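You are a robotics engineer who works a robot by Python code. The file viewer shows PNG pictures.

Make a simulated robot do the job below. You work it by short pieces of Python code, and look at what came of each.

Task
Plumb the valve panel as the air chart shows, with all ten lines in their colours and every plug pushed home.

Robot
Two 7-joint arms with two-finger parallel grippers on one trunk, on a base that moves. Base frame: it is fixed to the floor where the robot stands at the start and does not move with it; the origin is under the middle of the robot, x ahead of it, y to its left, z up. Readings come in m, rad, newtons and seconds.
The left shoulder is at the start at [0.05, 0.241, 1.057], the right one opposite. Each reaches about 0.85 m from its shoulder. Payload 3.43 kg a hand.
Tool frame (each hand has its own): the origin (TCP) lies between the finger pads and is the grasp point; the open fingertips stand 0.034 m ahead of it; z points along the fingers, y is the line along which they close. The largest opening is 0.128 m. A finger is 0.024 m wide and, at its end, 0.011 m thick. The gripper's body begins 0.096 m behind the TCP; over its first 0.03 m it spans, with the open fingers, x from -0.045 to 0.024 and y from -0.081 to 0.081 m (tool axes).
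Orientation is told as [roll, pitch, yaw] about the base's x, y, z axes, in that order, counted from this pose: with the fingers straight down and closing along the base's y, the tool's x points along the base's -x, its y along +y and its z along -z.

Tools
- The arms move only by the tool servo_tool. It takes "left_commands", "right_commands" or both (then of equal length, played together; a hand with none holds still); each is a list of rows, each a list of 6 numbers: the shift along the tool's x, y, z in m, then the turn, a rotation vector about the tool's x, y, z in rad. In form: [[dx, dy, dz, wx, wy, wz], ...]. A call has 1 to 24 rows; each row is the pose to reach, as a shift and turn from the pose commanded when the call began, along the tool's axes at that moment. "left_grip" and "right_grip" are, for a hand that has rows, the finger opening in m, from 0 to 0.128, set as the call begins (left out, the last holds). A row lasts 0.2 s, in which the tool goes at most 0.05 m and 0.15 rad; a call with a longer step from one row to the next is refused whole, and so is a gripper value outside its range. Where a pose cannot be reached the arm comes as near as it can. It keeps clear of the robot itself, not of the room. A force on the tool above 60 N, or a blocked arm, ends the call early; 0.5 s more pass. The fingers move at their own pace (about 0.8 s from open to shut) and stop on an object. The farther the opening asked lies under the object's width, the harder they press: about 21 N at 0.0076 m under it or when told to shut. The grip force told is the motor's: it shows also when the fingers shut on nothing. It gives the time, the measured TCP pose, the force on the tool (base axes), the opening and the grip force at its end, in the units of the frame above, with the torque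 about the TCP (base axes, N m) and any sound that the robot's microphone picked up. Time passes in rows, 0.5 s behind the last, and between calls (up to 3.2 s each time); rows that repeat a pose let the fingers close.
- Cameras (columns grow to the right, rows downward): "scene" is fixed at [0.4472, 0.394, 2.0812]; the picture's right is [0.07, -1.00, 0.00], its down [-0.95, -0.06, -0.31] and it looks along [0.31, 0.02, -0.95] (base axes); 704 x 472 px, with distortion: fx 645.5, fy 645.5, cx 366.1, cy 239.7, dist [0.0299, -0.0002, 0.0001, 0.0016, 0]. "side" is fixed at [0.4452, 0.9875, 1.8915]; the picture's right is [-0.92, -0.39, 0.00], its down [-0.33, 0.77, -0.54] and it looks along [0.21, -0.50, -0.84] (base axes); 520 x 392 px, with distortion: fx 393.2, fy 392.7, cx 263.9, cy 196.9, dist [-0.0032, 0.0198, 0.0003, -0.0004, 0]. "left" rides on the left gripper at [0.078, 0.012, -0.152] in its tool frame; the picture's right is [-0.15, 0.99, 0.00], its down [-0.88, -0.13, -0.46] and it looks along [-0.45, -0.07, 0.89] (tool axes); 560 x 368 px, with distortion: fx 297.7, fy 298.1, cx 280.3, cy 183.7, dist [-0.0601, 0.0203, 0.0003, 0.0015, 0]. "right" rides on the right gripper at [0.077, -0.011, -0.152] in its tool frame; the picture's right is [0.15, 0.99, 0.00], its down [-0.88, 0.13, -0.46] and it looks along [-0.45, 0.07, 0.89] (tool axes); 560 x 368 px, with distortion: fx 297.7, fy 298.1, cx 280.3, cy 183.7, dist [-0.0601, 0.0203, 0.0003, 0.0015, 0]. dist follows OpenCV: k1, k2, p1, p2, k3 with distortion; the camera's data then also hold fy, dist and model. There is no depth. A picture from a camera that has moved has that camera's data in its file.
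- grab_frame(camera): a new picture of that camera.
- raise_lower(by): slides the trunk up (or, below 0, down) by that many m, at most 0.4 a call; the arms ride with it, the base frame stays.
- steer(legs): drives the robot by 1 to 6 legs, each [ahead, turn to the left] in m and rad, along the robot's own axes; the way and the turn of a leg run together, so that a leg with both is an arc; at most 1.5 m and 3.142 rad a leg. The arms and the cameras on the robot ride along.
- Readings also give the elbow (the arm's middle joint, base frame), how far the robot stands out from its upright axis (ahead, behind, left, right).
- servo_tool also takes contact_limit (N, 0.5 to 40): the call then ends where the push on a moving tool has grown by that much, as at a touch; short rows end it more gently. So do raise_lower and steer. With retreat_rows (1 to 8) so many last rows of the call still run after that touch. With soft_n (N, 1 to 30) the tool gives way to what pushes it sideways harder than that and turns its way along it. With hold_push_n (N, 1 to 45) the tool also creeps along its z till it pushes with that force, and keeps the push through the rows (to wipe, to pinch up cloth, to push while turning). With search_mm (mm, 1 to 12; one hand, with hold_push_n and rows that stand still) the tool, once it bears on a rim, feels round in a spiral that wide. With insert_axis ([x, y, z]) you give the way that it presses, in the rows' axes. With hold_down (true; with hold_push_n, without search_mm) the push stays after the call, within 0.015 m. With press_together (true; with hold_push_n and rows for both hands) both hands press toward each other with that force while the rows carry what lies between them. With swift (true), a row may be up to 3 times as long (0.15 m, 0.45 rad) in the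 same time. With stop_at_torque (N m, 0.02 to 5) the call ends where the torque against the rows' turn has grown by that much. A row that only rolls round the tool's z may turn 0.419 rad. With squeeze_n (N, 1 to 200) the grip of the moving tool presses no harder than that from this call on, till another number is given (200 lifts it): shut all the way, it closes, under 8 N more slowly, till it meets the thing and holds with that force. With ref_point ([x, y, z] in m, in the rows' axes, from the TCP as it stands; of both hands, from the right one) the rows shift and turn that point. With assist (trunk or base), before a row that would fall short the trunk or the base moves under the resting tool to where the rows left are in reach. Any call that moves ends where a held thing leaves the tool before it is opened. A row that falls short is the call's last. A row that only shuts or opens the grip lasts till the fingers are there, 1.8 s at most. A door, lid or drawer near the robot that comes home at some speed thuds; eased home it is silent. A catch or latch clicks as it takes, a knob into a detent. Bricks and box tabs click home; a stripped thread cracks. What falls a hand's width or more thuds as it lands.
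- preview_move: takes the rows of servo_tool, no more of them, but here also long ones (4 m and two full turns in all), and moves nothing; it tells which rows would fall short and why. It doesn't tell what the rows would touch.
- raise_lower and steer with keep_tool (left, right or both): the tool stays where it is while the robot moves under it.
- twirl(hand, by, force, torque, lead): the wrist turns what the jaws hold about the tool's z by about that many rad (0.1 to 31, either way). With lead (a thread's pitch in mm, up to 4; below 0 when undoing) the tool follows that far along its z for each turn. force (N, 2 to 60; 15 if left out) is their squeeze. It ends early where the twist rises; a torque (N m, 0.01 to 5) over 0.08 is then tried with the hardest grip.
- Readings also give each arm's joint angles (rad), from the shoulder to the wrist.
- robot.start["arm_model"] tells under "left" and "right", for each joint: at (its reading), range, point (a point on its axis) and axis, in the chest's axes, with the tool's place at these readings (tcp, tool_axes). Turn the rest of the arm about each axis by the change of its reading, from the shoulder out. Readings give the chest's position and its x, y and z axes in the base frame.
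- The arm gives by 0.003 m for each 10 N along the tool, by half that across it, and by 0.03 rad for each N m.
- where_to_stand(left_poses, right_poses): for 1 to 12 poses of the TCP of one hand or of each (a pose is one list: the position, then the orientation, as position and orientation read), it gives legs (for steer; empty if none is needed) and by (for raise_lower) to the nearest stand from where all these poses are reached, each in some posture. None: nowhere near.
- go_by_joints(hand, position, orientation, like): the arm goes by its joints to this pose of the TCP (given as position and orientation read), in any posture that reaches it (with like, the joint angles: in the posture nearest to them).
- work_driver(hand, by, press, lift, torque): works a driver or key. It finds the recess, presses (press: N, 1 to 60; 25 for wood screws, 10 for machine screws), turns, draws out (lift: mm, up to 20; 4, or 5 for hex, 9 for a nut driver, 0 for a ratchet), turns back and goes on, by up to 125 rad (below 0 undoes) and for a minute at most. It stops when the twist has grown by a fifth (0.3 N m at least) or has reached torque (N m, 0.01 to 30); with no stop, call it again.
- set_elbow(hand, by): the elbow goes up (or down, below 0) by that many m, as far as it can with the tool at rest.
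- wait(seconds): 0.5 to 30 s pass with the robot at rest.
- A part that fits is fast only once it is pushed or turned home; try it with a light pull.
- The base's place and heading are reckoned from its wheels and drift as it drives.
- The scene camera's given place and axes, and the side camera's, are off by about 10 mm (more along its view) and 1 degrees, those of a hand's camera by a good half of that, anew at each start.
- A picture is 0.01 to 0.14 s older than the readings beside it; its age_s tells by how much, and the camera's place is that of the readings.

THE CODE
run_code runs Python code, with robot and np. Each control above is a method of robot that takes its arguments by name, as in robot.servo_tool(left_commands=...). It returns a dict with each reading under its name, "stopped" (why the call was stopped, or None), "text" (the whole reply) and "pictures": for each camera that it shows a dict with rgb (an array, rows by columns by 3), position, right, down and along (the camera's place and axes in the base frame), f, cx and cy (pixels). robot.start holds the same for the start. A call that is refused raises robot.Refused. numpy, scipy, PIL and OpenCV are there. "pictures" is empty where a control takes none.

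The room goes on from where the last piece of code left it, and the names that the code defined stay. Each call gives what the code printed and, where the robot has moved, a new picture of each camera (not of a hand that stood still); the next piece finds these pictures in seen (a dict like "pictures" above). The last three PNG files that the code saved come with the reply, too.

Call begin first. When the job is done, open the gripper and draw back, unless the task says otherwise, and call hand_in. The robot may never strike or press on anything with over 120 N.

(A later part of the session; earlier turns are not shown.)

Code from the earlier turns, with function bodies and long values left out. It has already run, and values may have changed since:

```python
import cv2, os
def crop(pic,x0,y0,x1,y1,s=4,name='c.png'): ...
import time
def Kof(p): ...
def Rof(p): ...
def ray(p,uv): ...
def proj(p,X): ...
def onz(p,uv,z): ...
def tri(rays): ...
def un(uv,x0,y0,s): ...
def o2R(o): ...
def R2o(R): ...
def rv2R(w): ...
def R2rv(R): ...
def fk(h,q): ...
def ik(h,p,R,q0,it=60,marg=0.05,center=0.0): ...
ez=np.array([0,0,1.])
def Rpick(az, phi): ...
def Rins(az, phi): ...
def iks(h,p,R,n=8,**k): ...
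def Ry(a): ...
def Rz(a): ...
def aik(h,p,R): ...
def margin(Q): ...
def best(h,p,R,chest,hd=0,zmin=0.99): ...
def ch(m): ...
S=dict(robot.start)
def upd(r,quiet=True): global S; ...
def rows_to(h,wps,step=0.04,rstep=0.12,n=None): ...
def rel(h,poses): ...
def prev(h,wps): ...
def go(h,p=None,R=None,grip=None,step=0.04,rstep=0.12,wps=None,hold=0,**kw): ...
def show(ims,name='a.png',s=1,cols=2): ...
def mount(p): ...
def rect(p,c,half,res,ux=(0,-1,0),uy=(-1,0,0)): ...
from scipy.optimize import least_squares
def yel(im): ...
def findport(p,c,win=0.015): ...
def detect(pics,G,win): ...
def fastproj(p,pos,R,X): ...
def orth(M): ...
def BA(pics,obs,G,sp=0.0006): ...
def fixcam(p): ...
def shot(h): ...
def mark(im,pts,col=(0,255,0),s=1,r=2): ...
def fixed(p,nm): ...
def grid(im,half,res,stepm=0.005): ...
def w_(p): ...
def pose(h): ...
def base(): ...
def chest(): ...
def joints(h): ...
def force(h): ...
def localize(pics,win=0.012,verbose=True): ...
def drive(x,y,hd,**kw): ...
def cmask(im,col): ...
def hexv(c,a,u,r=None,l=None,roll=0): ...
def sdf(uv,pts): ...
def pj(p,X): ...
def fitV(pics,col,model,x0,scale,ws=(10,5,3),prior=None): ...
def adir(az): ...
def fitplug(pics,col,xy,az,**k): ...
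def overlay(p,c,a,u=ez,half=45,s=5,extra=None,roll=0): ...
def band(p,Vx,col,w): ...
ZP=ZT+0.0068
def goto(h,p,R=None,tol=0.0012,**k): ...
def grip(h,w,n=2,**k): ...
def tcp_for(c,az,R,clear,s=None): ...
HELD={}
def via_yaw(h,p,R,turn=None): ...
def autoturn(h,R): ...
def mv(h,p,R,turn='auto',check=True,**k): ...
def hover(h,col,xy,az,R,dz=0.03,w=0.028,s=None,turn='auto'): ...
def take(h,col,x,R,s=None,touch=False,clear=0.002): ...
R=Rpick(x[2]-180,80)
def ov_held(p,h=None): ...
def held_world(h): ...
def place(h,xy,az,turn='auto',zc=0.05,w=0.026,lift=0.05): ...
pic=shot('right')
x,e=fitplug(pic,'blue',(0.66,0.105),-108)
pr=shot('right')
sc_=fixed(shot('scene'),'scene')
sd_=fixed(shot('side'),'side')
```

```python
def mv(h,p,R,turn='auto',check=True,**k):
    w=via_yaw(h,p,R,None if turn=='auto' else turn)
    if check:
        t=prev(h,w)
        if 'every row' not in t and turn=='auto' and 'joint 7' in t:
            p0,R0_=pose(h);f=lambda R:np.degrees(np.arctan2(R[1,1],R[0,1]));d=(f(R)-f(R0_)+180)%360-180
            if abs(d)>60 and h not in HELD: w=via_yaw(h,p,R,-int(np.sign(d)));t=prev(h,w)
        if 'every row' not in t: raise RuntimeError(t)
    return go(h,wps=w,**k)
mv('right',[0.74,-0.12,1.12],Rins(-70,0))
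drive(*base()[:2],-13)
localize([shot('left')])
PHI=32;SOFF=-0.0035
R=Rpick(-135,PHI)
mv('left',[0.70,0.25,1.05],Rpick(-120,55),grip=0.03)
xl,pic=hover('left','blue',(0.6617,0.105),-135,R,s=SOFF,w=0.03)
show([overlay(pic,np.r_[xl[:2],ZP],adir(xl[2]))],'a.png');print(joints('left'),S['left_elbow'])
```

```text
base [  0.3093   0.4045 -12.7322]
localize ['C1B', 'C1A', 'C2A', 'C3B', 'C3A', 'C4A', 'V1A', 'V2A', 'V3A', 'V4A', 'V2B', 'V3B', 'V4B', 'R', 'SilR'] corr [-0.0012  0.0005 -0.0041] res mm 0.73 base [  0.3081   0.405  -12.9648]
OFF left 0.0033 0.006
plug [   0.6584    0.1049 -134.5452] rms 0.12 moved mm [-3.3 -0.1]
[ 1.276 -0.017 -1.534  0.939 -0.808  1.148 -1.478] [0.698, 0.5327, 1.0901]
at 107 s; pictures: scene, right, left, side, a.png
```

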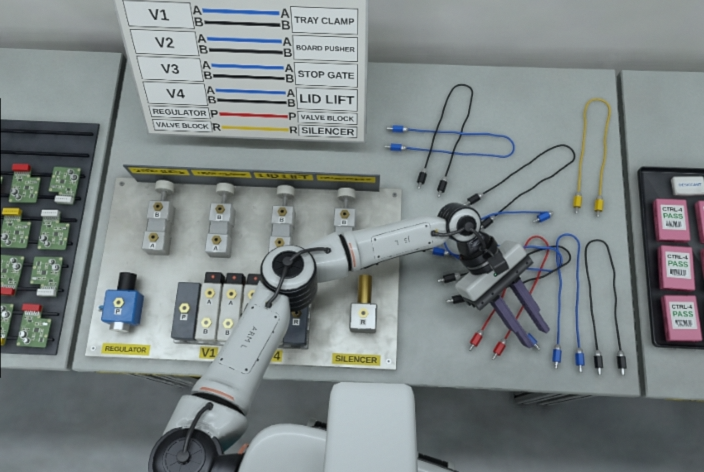

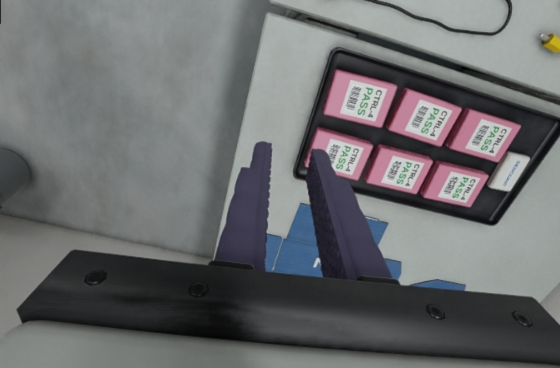

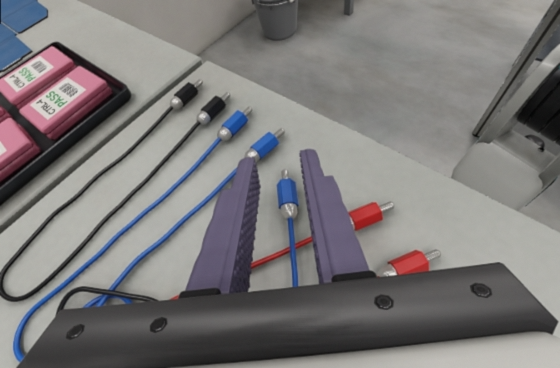

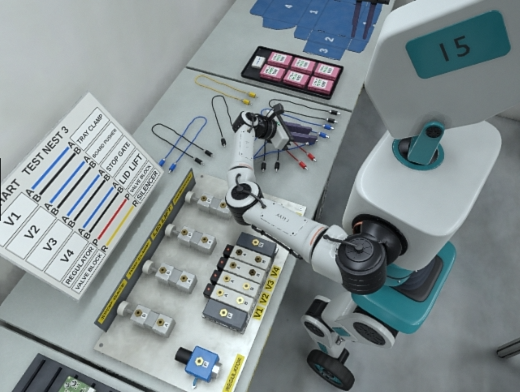

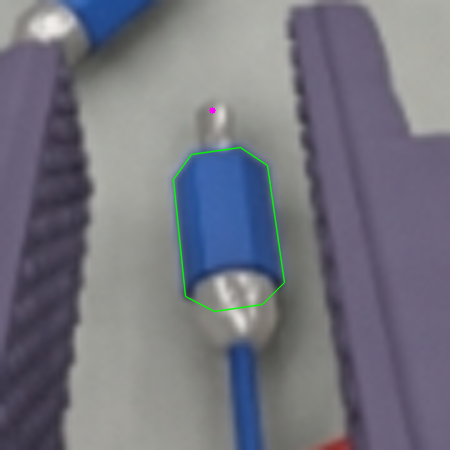

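```python
take('left','blue',xl,Rpick(xl[2],PHI),s=SOFF,touch=True)
p1=shot('left')
go('left',pose('left')[0]+[0,0,0.08],step=0.02);p2=shot('left')
show([ov_held(p1),ov_held(p2)],'a.png');print(S['left_gripper_width'])
```

```text
STOPPED: stopped in row 10 (left hand): the force on the tool changed by as much as was asked; the commanded pose now lies on the row's line, as far along as the tool got
touch dz mm -0.2 [ 0.1993 -0.1015  1.3   ]
grip 0.0146 20.9 c [-0.0055  0.      0.0339] a [0.5319 0.     0.8468] F [0.2036 0.4985 0.3   ]
0.0146
at 114 s; pictures: scene, left, side, a.png
```

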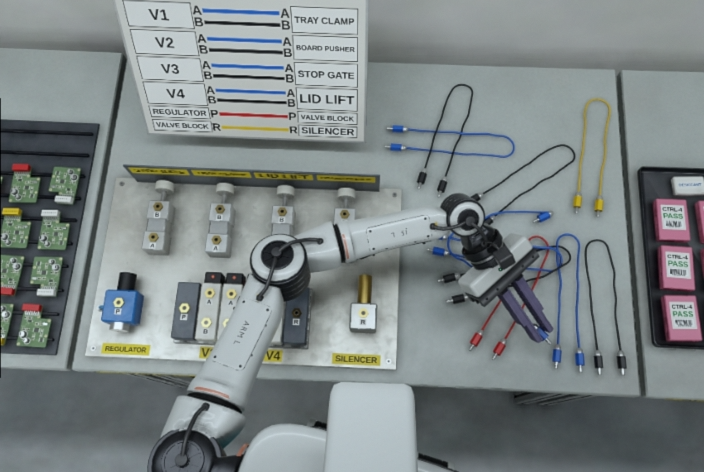

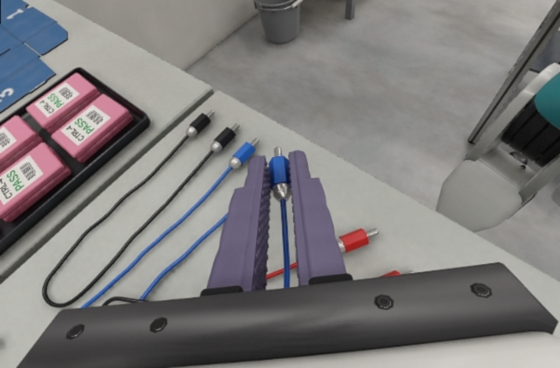

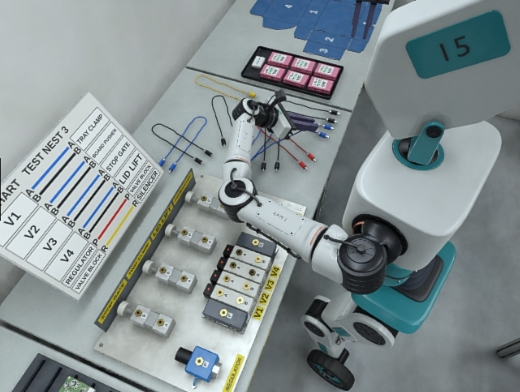

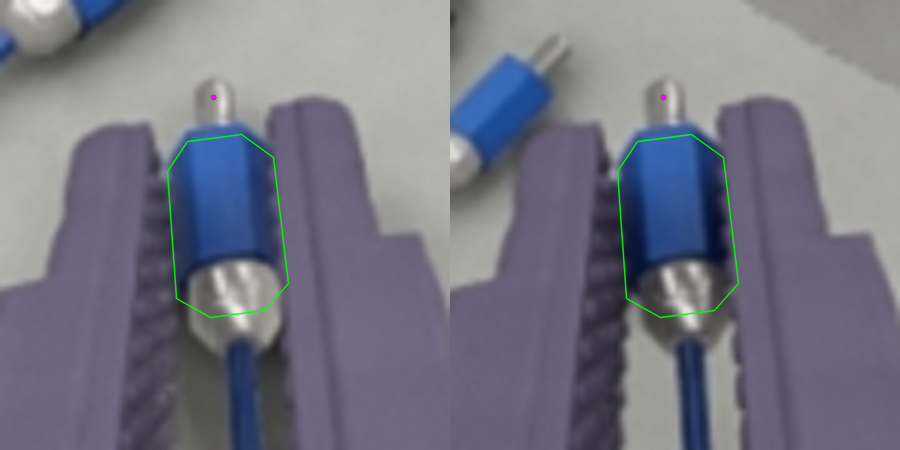

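```python
ref_l=p2
Rh=Rpick(-70,25)
mv('left',[0.76,0.14,1.12],Rpick(-95,30),step=0.025)
s1=shot('side');s1b=shot('scene')
mv('left',[0.78,0.16,1.36],Rh,step=0.02)
s2=shot('side');s2b=shot('scene');print(joints('left'))
show([s1['rgb'][:220,100:380],s2['rgb'][:220,100:380],s1b['rgb'][100:320,400:680],s2b['rgb'][100:320,400:680]],'a.png',3,2)
```

```text
[ 2.403  0.29  -1.794  1.447 -1.005  0.597  0.241]
at 120 s; pictures: scene, left, side, a.png
```

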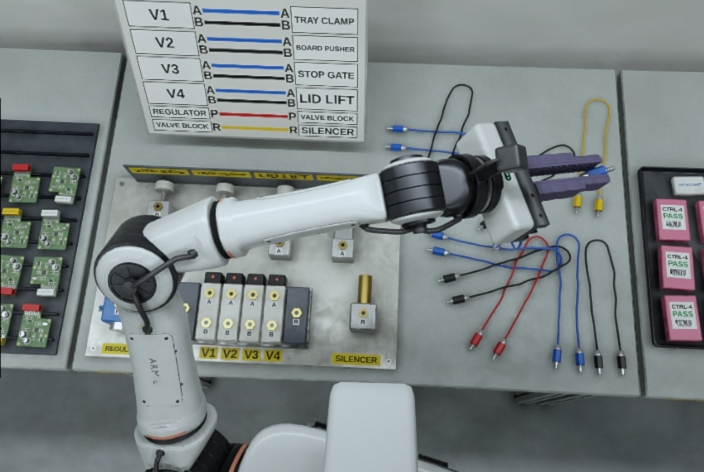

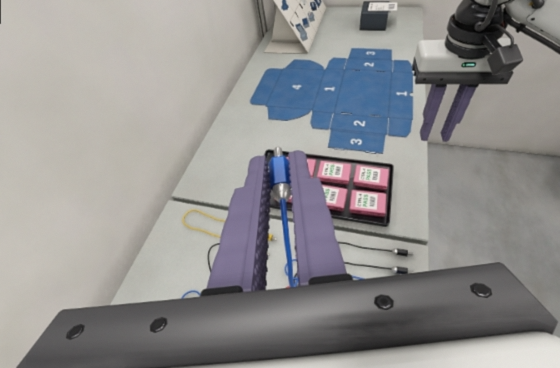

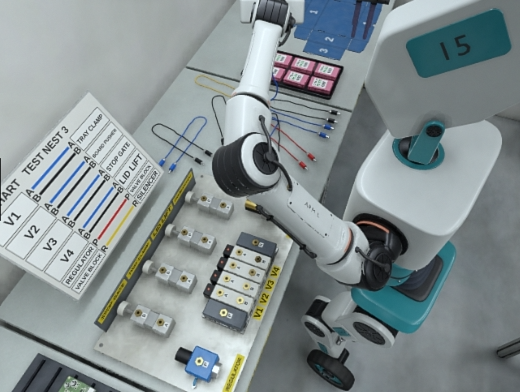

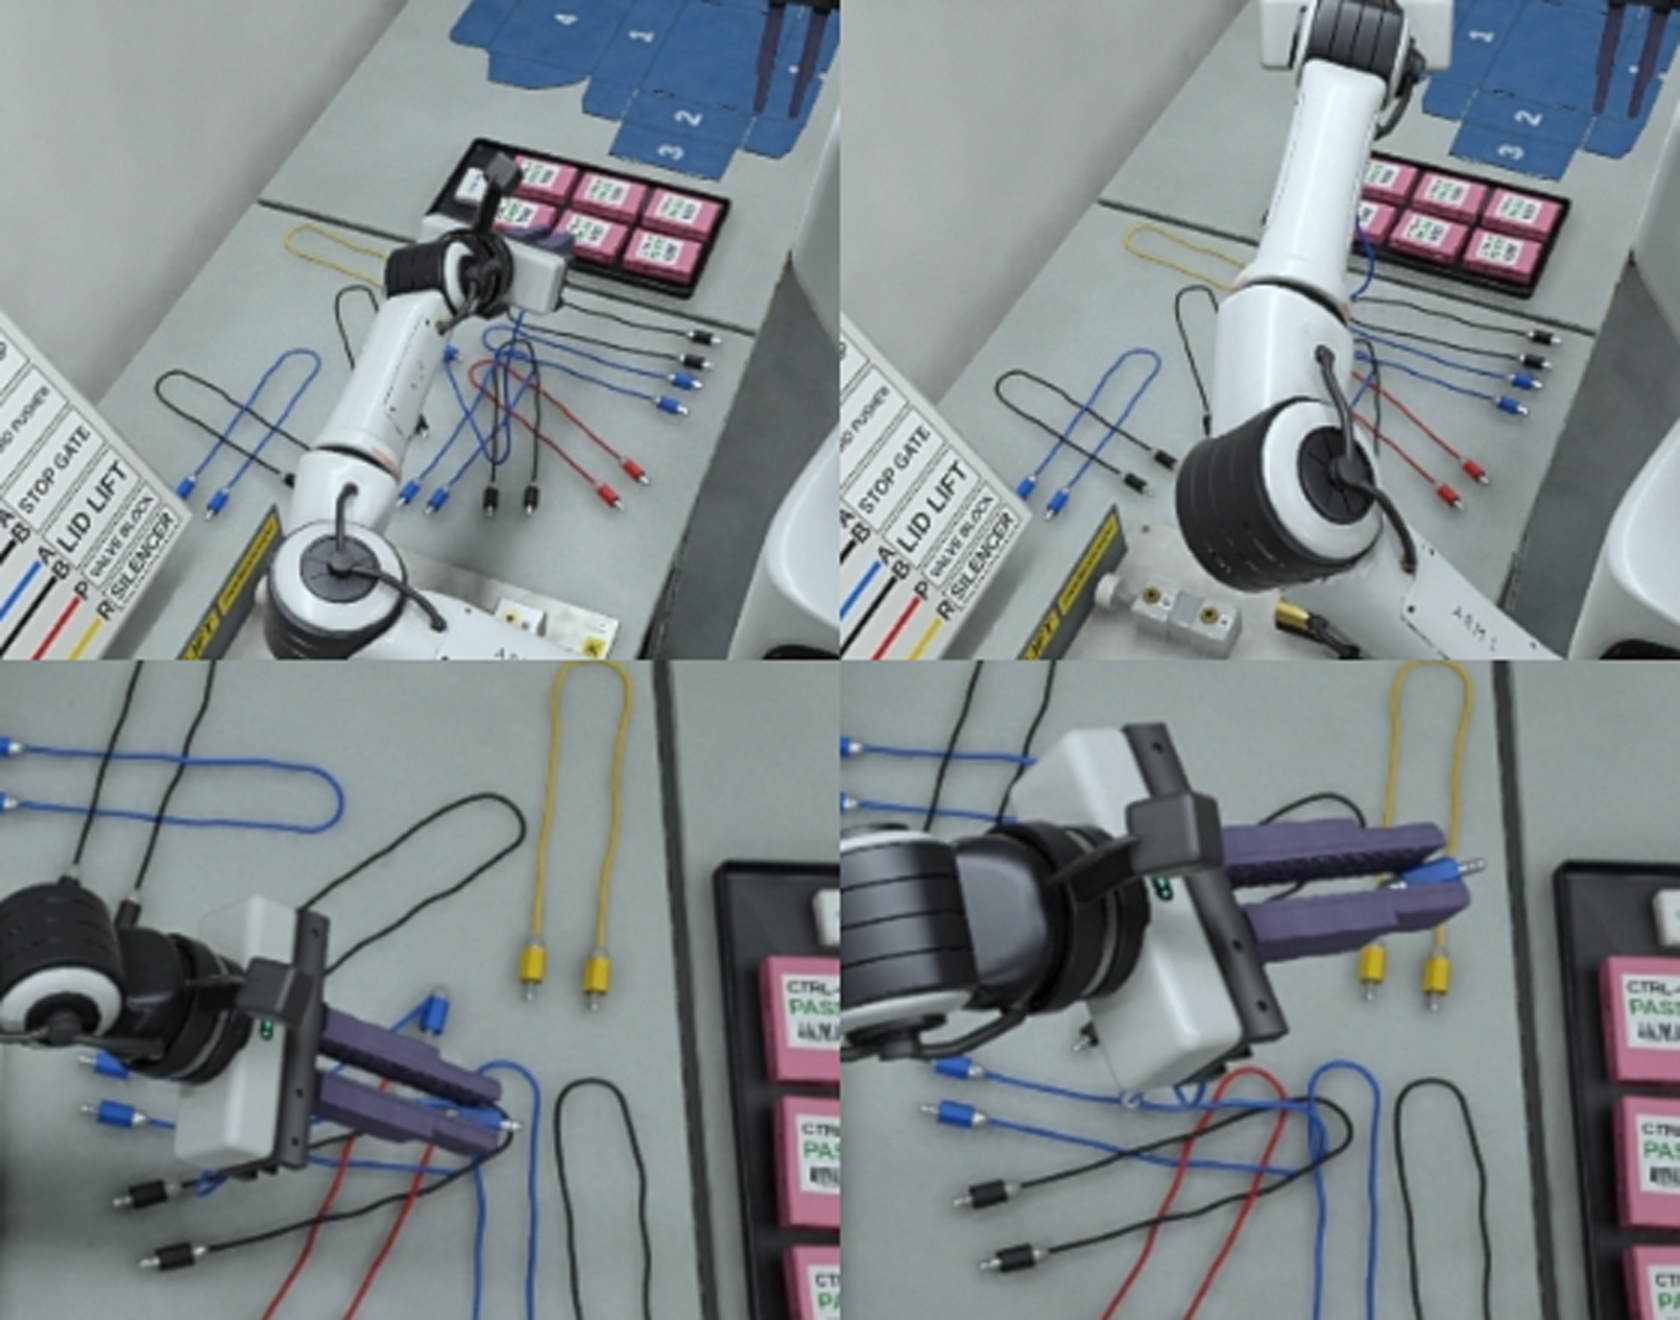

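```python
mv('right',[0.70,-0.08,1.12],Rpick(70,5))
a=shot('right');upd(robot.wait(seconds=0.5));b=shot('right');upd(robot.wait(seconds=0.7));c=shot('right')
show([a,b,c],'a.png',1.6,2);print(joints('right'))
```

```text
[ 1.393  1.218 -1.445  0.993 -0.124  1.672 -1.646]
at 128 s; pictures: scene, right, side, a.png
```

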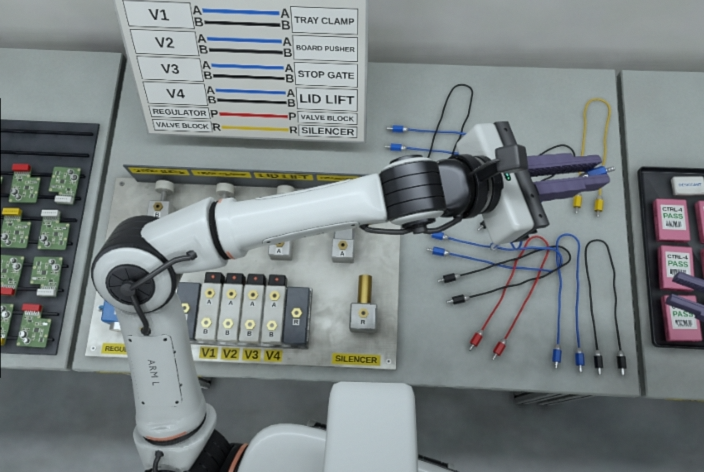

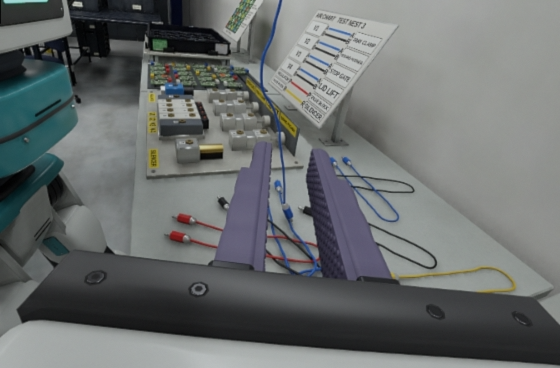

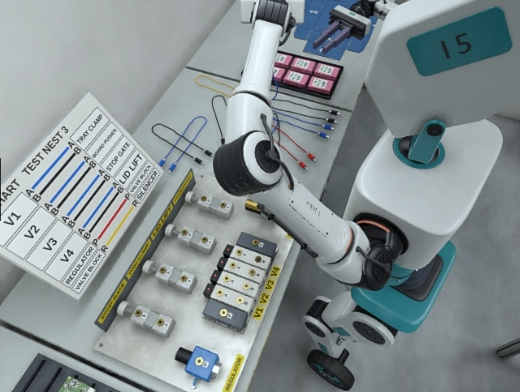

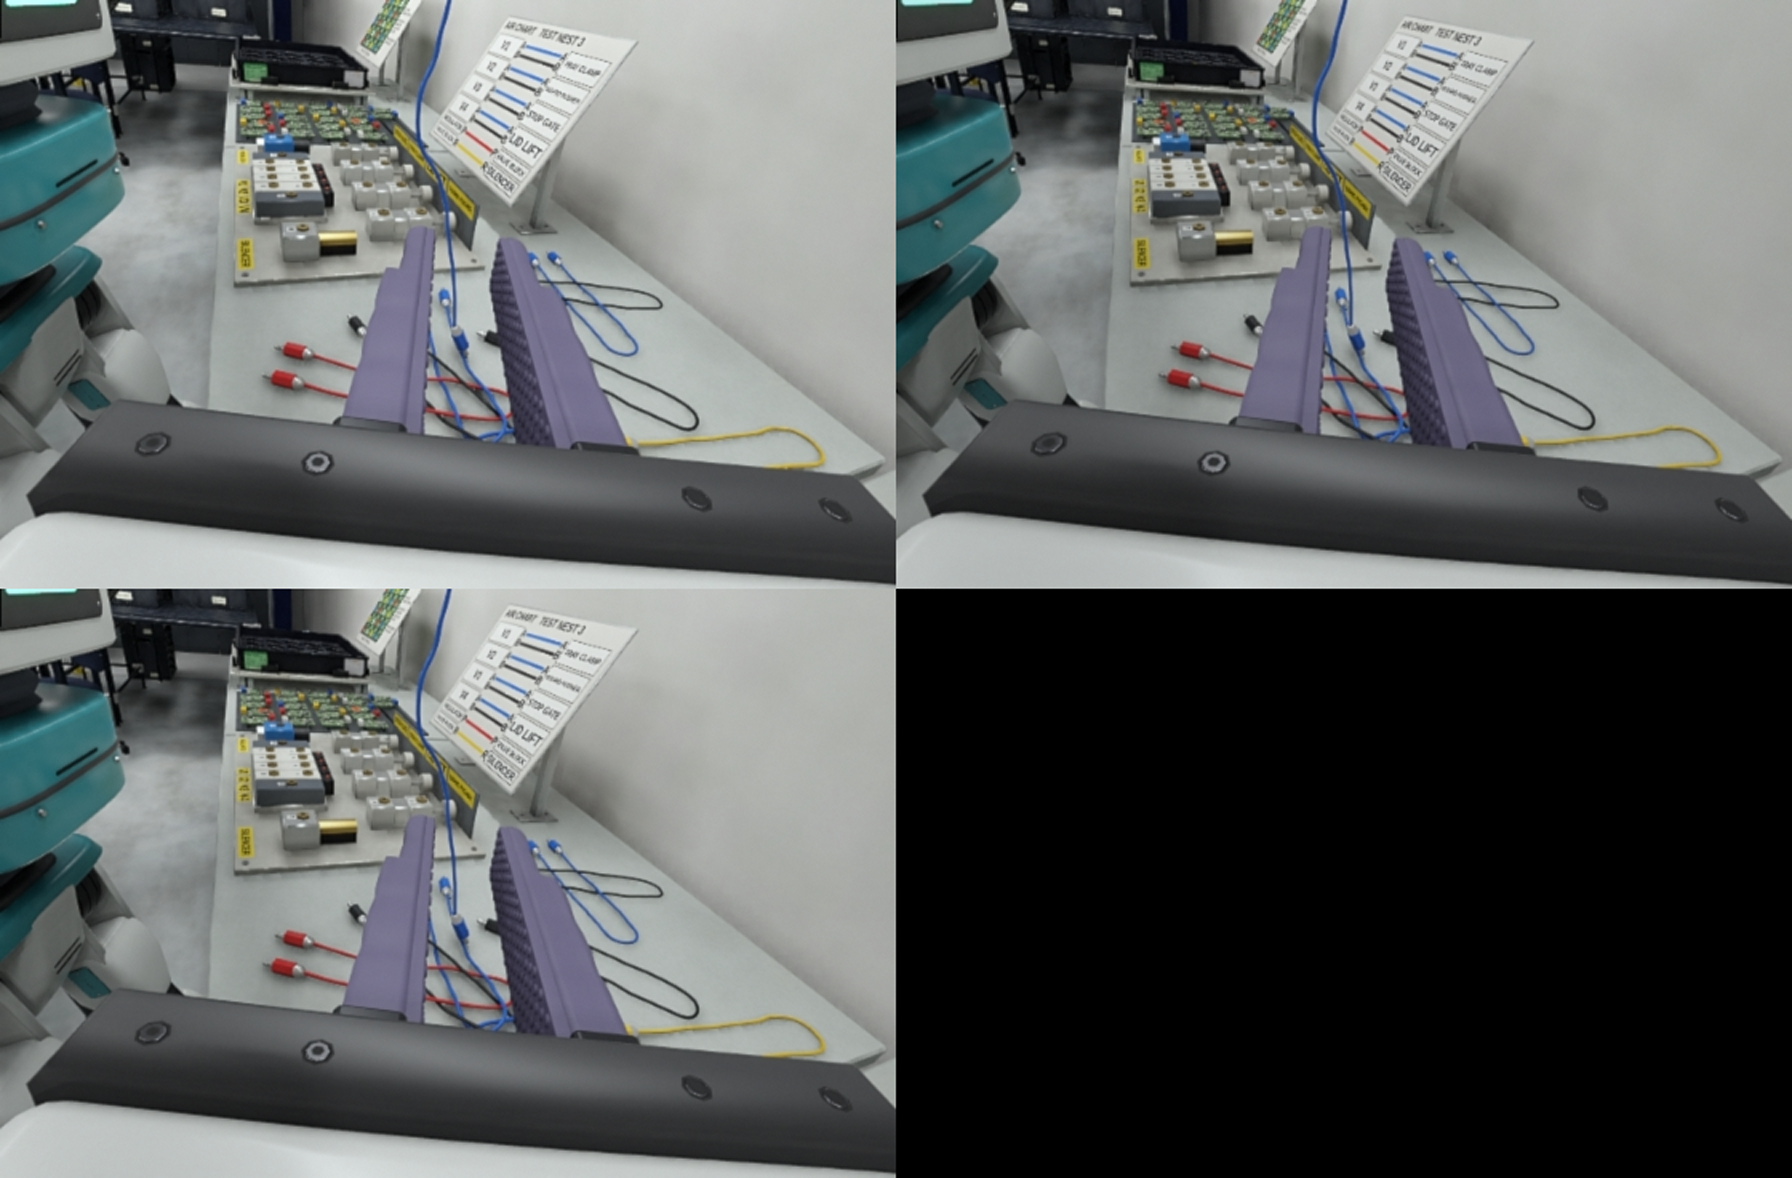

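```python
go('left',[0.78,0.16,1.42],step=0.015)
mv('left',[0.73,0.24,1.47],Rpick(-70,15),step=0.012)
cl,al=held_world('left');dome=cl-0.018*al;print('dome',dome,joints('left'))
mv('right',[dome[0]-0.08,dome[1]-0.03,1.02],Rins(0,30),grip=0.06)
ps=[]
for i in range(4):
    ps.append(shot('right'));upd(robot.wait(seconds=0.5))
show(ps,'a.png',1.5,2);print(joints('right'))
```

```text
dome [0.734  0.2276 1.4515] [ 2.571  0.527 -1.7    1.588 -0.969  0.632  0.278]
OFF right 0.0035 0.003
[ 1.81   0.791 -1.634  2.457 -1.906  1.447 -1.662]
at 139 s; pictures: scene, right, left, side, a.png
```

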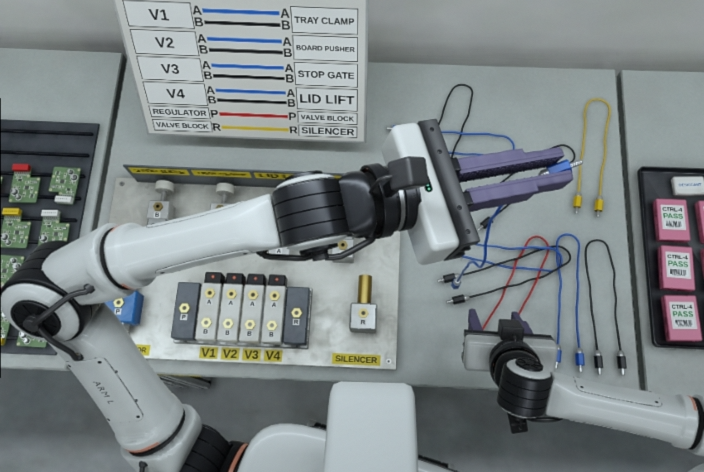

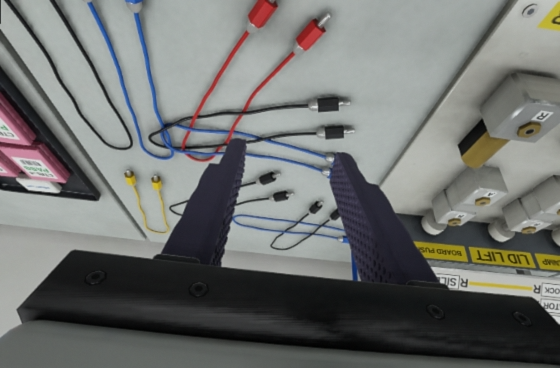

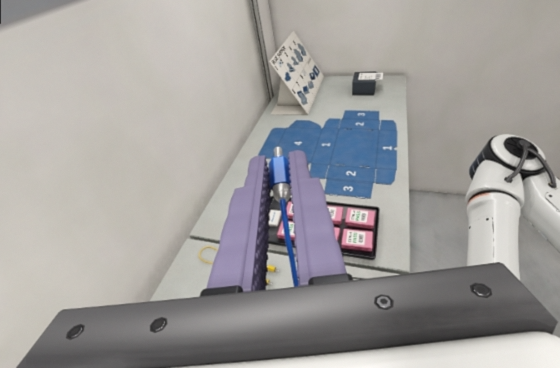

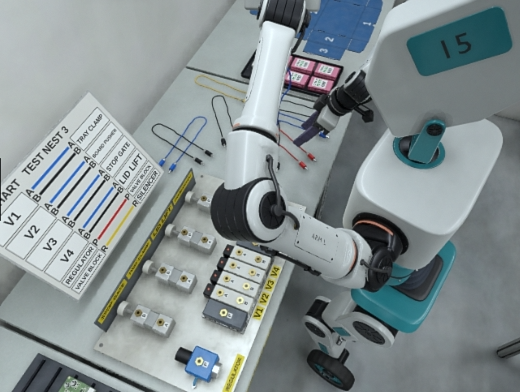

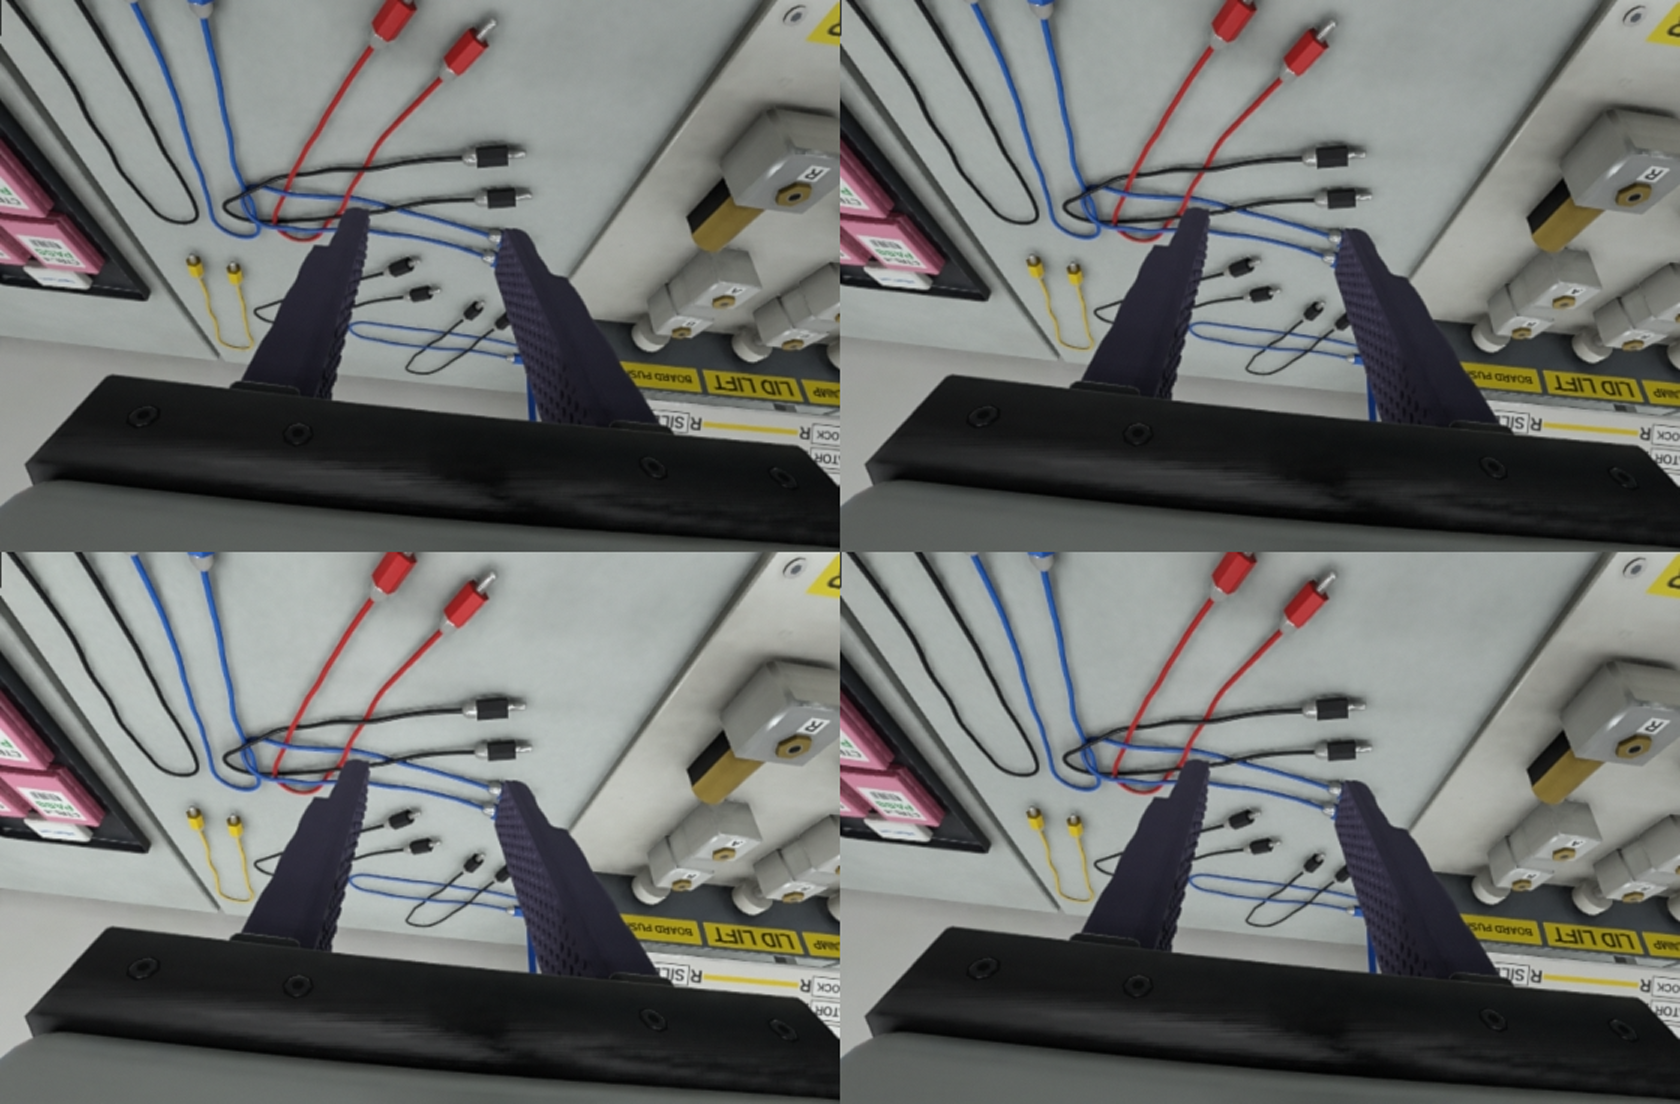

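```python
sc_=fixed(shot('scene'),'scene')
print([onz(sc_,(457,281),z) for z in (0.95,1.0)])
go('right',[0.665,0.26,1.02],Rins(0,30));a=shot('right')
go('right',[0.665,0.26,0.99],Rins(0,30));b=shot('right')
go('right',[0.675,0.29,0.99],Rins(-25,30));c=shot('right')
show([a,b,c,cv2.resize(sc_['rgb'][230:330,400:520],None,fx=3.6,fy=3.6,interpolation=cv2.INTER_CUBIC)],'a.png',1.5,2)
```

```text
[array([0.7427, 0.2535, 0.95  ]), array([0.7301, 0.2594, 1.    ])]
OFF right 0.0043 0.006
at 142 s; pictures: scene, right, side, a.png
```

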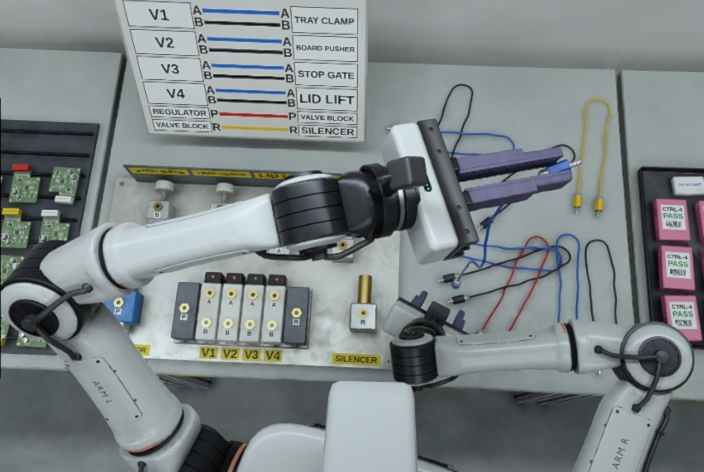

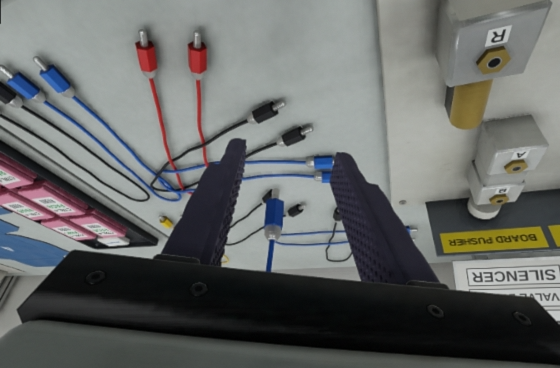

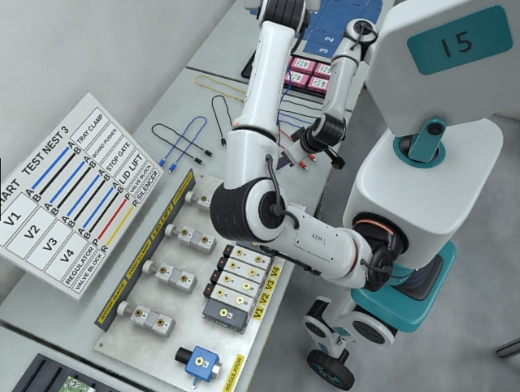

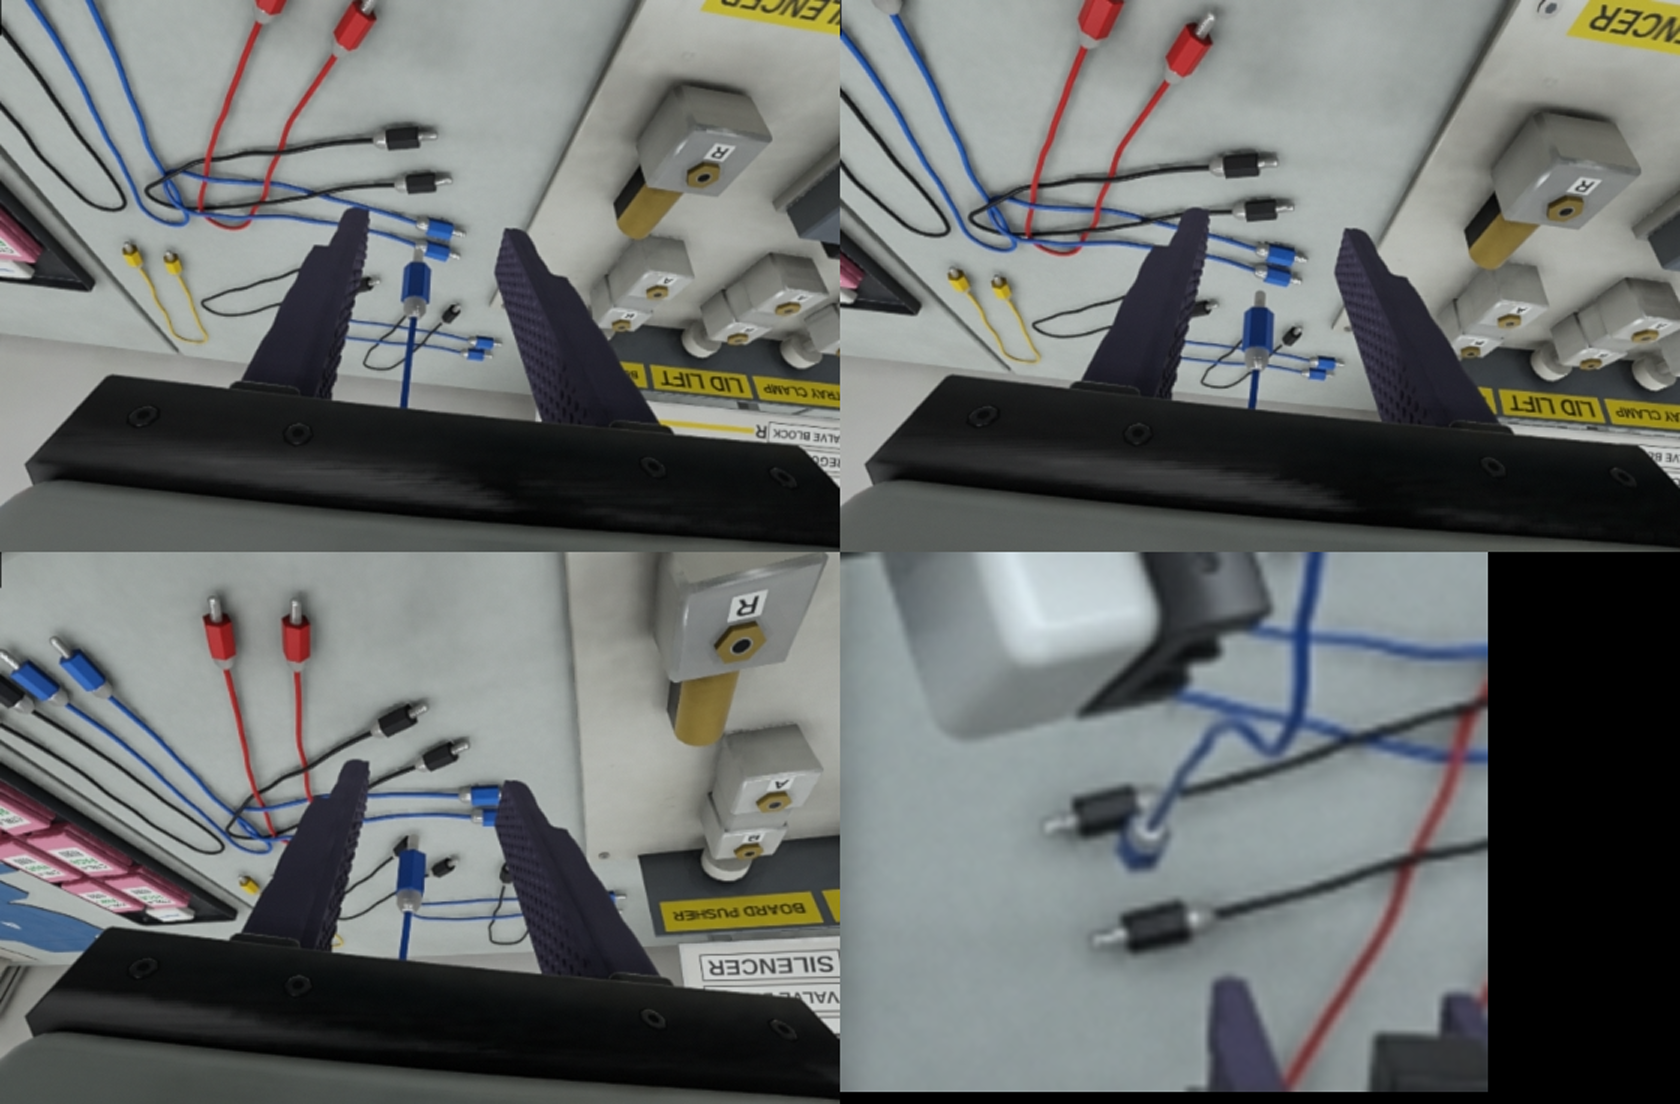

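```python
def hangmodel(x):
    a=np.array([x[3],x[4],-1.]);a/=np.linalg.norm(a);u=np.cross(a,[0,1,0]);u/=np.linalg.norm(u);return np.array(x[:3]),a,u,x[5]
def fithang(pics,col,c0,tilt=(0,0),ws=(10,5,3),tsd=0.3):
    bestx=None
    for roll in (0,0.52):
        def M(x): c,a,u,r=hangmodel(x);return hexv(c,a,u,roll=r)
        x,e=fitV(pics,col,M,[*c0,*tilt,roll],[.001,.001,.001,.03,.03,.1],ws=ws,prior=np.array([1,1,1,tsd,tsd,3]))
        if bestx is None or e<bestx[1]: bestx=(x,e)
    return bestx
c0,e=tri([ray(a,(277,189)),ray(b,(278,218)),ray(c,(274,214))]);print(c0,e)
xh,e=fithang([a,b,c],'blue',c0);print(xh,e)
cc,aa,uu,rr=hangmodel(xh)
show([overlay(p,cc,aa,uu,half=35,s=6,roll=rr) for p in (a,b,c)],'a.png',1,3)
print(b['rgb'][215:222,272:284])
```

```text
[0.7317 0.2606 0.9802] [np.float64(0.0009845815833006495), np.float64(0.0016843202033449758), np.float64(0.000808074297221447)]
[ 0.7309  0.2608  0.9801 -0.4291  0.0225 -0.2465] 0.23026448134340152
[[[ 40  68 124]
  [ 31  58 111]
  [ 15  39  88]
  [ 20  40  86]
  [ 20  38  83]
  [ 20  39  83]
  [ 20  39  83]
  [ 20  40  83]
  [ 20  40  84]
  [ 20  40  84]
  [ 19  39  85]
  [ 19  40  89]]

 [[ 40  67 123]
  [ 30  56 110]
  [ 16  39  88]
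  [ 19  39  85]
  [ 20  39  84]
  [ 19  38  82]
  [ 20  39  83]
  [ 20  39  83]
  [ 20  40  84]
  [ 19  39  84]
  [ 18  39  84]
  [ 16  39  87]]

 [[ 39  67 123]
  [ 29  55 109]
  [ 15  38  88]
  [ 18  39  85]
  [ 20  39  83]
  [ 19  38  82]
  [ 19  39  83]
  [ 19  39  82]
  [ 20  40  85]
  [ 20  40  85]
  [ 18  40  86]
  [ 16  39  88]]

 [[ 40  67 123]
  [ 27  53 107]
  [ 14  38  87]
  [ 18  39  85]
  [ 19  38  83]
  [ 19  38  82]
  [ 20  40  84]
  [ 19  39  84]
  [ 20  41  85]
  [ 19  39  84]
  [ 17  39  86]
  [ 16  39  89]]

 [[ 39  65 121]
  [ 25  51 104]
  [ 15  38  88]
  [ 18  38  85]
  [ 17  37  82]
  [ 19  38  83]
  [ 19  39  83]
  [ 19  39  83]
  [ 20  40  84]
  [ 18  39  83]
  [ 17  39  85]
  [ 17  40  90]]

 [[ 40  66 122]
  [ 24  48 102]
  [ 15  37  87]
  [ 18  38  85]
  [ 20  39  85]
  [ 19  38  83]
  [ 18  38  82]
  [ 18  39  82]
  [ 18  39  83]
  [ 18  40  84]
  [ 18  39  86]
  [ 18  41  90]]

 [[ 38  64 120]
  [ 23  48 101]
  [ 15  37  87]
  [ 18  38  84]
  [ 18  38  83]
  [ 18  37  82]
  [ 18  38  82]
  [ 18  39  83]
  [ 18  39  83]
  [ 18  39  85]
  [ 18  39  87]
  [ 17  40  90]]]
at 142 s; pictures: a.png
```

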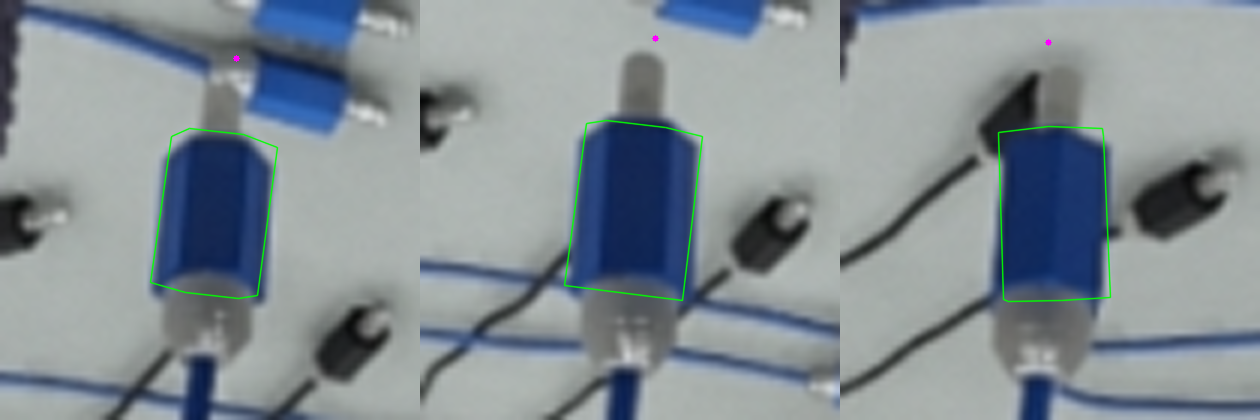

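```python
def cmask(im,col):
    f=im.astype('f4');R,Gc,B=f[...,0],f[...,1],f[...,2];L=f.mean(2)
    if col=='blue': return np.clip(((B-R)/(B+R+20)-0.04)/0.36,0,1)*np.clip((B-35)/20,0,1)*np.clip((Gc-R+2)/8,0,1)
    if col=='red': return np.clip(((R-Gc)/(R+Gc+20)-0.04)/0.36,0,1)
    if col=='yellow': return np.clip(((R-B)/(R+B+20)-0.06)/0.45,0,1)
    if col=='black': return np.clip((125-L)/65,0,1)*(1-np.clip((B-Gc-7)/6,0,1))
HR,HL=0.0076,0.011
_t=np.arange(14)*2*np.pi/14
def revolve(c,a,u,prof):
    v=np.cross(u,a);ring=np.cos(_t)[:,None]*v+np.sin(_t)[:,None]*u
    return np.vstack([c+s*a+r*ring for s,r in prof])
DOME=[(-0.011,0.0063),(-0.015,0.006),(-0.019,0.0045),(-0.022,0.0017)];PIN=[(0.011,0.003),(0.021,0.003),(0.023,0.0015)]
def render(p,c,a,u,roll,pts,bl=1.6,sh=0):
    m=np.clip(0.5-sdf(pj(p,hexv(c,a,u,roll=roll))+sh,pts)/bl,0,1);t=(p['position']-c)@a
    if t<-0.011: m=m*np.clip(0.5+sdf(pj(p,revolve(c,a,u,DOME))+sh,pts)/bl,0,1)
    elif t>0.011: m=m*np.clip(0.5+sdf(pj(p,revolve(c,a,u,PIN))+sh,pts)/bl,0,1)
    return m
def fitM(pics,col,model,x0,scale,prior=None,ws=(9,4,3),shift=0.0,keep=None):
    "model(x)->(c,a,u,roll)"
    n=len(x0);ns=2*len(pics) if shift else 0;x=np.r_[np.array(x0,float),np.zeros(ns)];scale=np.r_[np.array(scale,float),np.ones(ns)]
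    pr=np.r_[np.ones(n)*1e9 if prior is None else prior,np.ones(ns)*shift*2];xp=x.copy()
    for w in ws:
        B=[];c,a,u,ro=model(x[:n])
        for i,p in enumerate(pics):
            uv=pj(p,hexv(c,a,u,roll=ro))+(x[n+2*i:n+2*i+2] if ns else 0);H,W=p['rgb'].shape[:2];lo=np.maximum(uv.min(0)-w-1,0).astype(int);hi=np.minimum(uv.max(0)+w+2,[W,H]).astype(int)
            pts=np.stack(np.meshgrid(np.arange(lo[0],hi[0]),np.arange(lo[1],hi[1])),-1).reshape(-1,2);pts=pts[sdf(uv,pts)<w]
            if keep is not None: pts=pts[keep(p,pts)]
            B.append((pts.astype(float),cmask(p['rgb'],col)[pts[:,1],pts[:,0]]))
        bl=1.6 if w<=4 else w*0.7
        def f(y):
            xx=y*scale;c,a,u,ro=model(xx[:n])
            return np.concatenate([render(p,c,a,u,ro,b[0],bl,xx[n+2*i:n+2*i+2] if ns else 0)-b[1] for i,(p,b) in enumerate(zip(pics,B))]+[(xx-xp)/pr])
        s=least_squares(f,x/scale,jac=lambda y:np.stack([(f(y+0.05*e)-f(y-0.05*e))/0.1 for e in np.eye(len(y))],1),max_nfev=15,xtol=1e-6,ftol=1e-4,loss='soft_l1',f_scale=0.5);x=s.x*scale
    return x[:n],np.sqrt((s.fun**2).mean()),x[n:]
def fitplug(pics,col,xy,az,**k):
    if isinstance(pics,dict):pics=[pics]
    x,e,_=fitM(pics,col,lambda x:(np.array([x[0],x[1],ZP]),adir(x[2]),ez,0),[xy[0],xy[1],az],[.001,.001,2],**k);return x,e
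def fithang(pics,col,c0,tilt=(0,0),tsd=0.2,**k):
    return min((fitM(pics,col,hangmodel,[*c0,*tilt,roll],[.001,.001,.001,.03,.03,.1],prior=np.array([1,1,1,tsd,tsd,3]),shift=0.8 if len(pics)>1 else 0,**k) for roll in (0,0.52)),key=lambda r:r[1])
def overlay(p,c,a,u=ez,half=45,s=5,extra=None,roll=0,sh=0):
    m=np.round(pj(p,c)[0]).astype(int);pad=cv2.copyMakeBorder(p['rgb'],300,300,300,300,cv2.BORDER_CONSTANT)
    im=cv2.resize(pad[m[1]+300-half:m[1]+300+half,m[0]+300-half:m[0]+300+half],None,fx=s,fy=s,interpolation=cv2.INTER_CUBIC)
    T=lambda q:np.round((q+sh-(m-half)+.5)*s-.5).astype(np.int32)
    for Vx,cl in ((hexv(c,a,u,roll=roll),(0,255,0)),(revolve(c,a,u,DOME),(255,160,0)),(revolve(c,a,u,PIN),(255,0,255))): cv2.polylines(im,[cv2.convexHull(T(pj(p,Vx)))],True,cl,1,cv2.LINE_AA)
    if extra is not None:
        for q in T(pj(p,extra)): cv2.circle(im,tuple(int(v) for v in q),3,(0,255,255),-1)
    return im
t0=time.time();xh,e,sh=fithang([a,b,c],'blue',c0);print(xh,e,sh,time.time()-t0)
cc,aa,uu,rr=hangmodel(xh)
show([overlay(p,cc,aa,uu,half=35,s=6,roll=rr,sh=sh[2*i:2*i+2]) for i,p in enumerate((a,b,c))],'a.png',1,3)
```

```text
[ 0.7307  0.2608  0.982  -0.0096 -0.0128 -0.0956] 0.07786291986775534 [ 0.0403  0.4447  0.3232 -0.7253 -0.3852  0.288 ] 5.0070648193359375
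at 142 s; pictures: a.png
```

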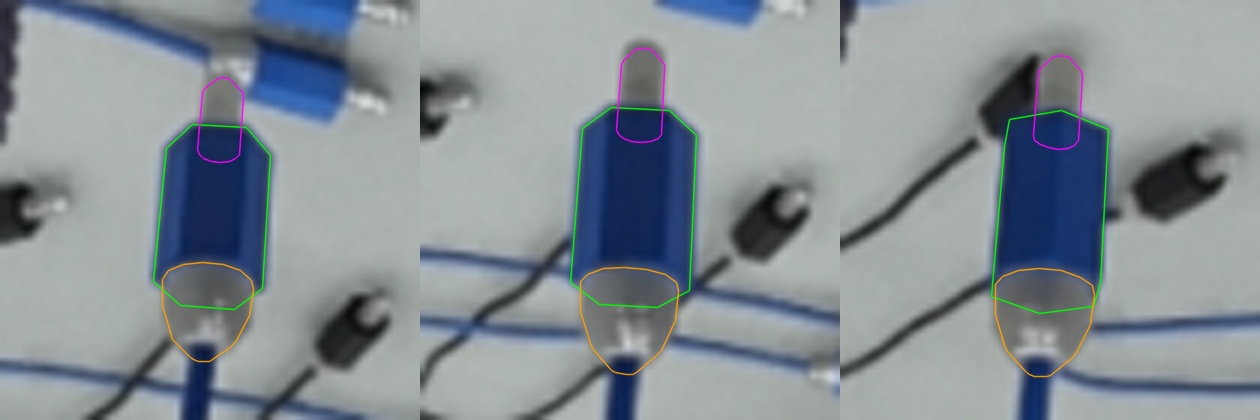

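```python
PH=30
def air_c(phi=PH,side=0.005,under=0.0025):
    s,c=np.sin(np.radians(phi)),np.cos(np.radians(phi));a=np.array([s,0,c]);n=np.array([c,0,-s])
    return np.array([0.012,0,0.034])-side*n+(under-HL)*a,a
def air_take(h,col,xh,az,views,phi=PH):
    ct,at=air_c(phi);R=Rins(az,phi);c=np.array(xh[:3])
    go(h,c-R@ct-0.03*adir(az),R,grip=0.04,step=0.02);v1=shot(h)
    goto(h,c-R@ct,R,step=0.01,hold=1);v2=shot(h)
    # last view alone, with depth tied to the earlier fit
    x,e,_=fitM([v2],col,hangmodel,xh,[.001,.001,.001,.03,.03,.1],prior=np.array([.0015,.0015,.0015,.03,.03,1]))
    d=v2['tR'].T@(x[:3]-v2['tp'])-ct;print('in tool err mm',d*1000,'tilt',x[3:5],'rms',round(e,2))
    im=overlay(v2,*hangmodel(x)[:3],roll=x[5])
    if np.linalg.norm(d)>0.006: print('too far off');return [im]
    if np.linalg.norm(d)>0.001: upd(robot.servo_tool(**{h+'_commands':[list(map(float,np.r_[d,0,0,0]))]*2}));d=d*0
    grip(h,0.0,3);c=ct+d;c[1]=0;a=v2['tR'].T@hangmodel(x)[1];a[1]=0
    HELD[h]=dict(c=c,a=a/np.linalg.norm(a),col=col);print('grip',S[h+'_gripper_width'],S[h+'_grip_force'])
    HELD[h]['ref']=shot(h);return [im,ov_held(HELD[h]['ref'])]
show(air_take('right','blue',xh,0,[a,b,c]),'a.png');print(joints('right'))
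```

```text
in tool err mm [0.4392 0.5902 0.0276] tilt [-0.0475 -0.0086] rms 0.22
grip 0.0146 21.2
[ 1.751  0.504 -1.648  2.189 -1.965  1.429 -1.641]
at 146 s; pictures: scene, right, side, a.png
```

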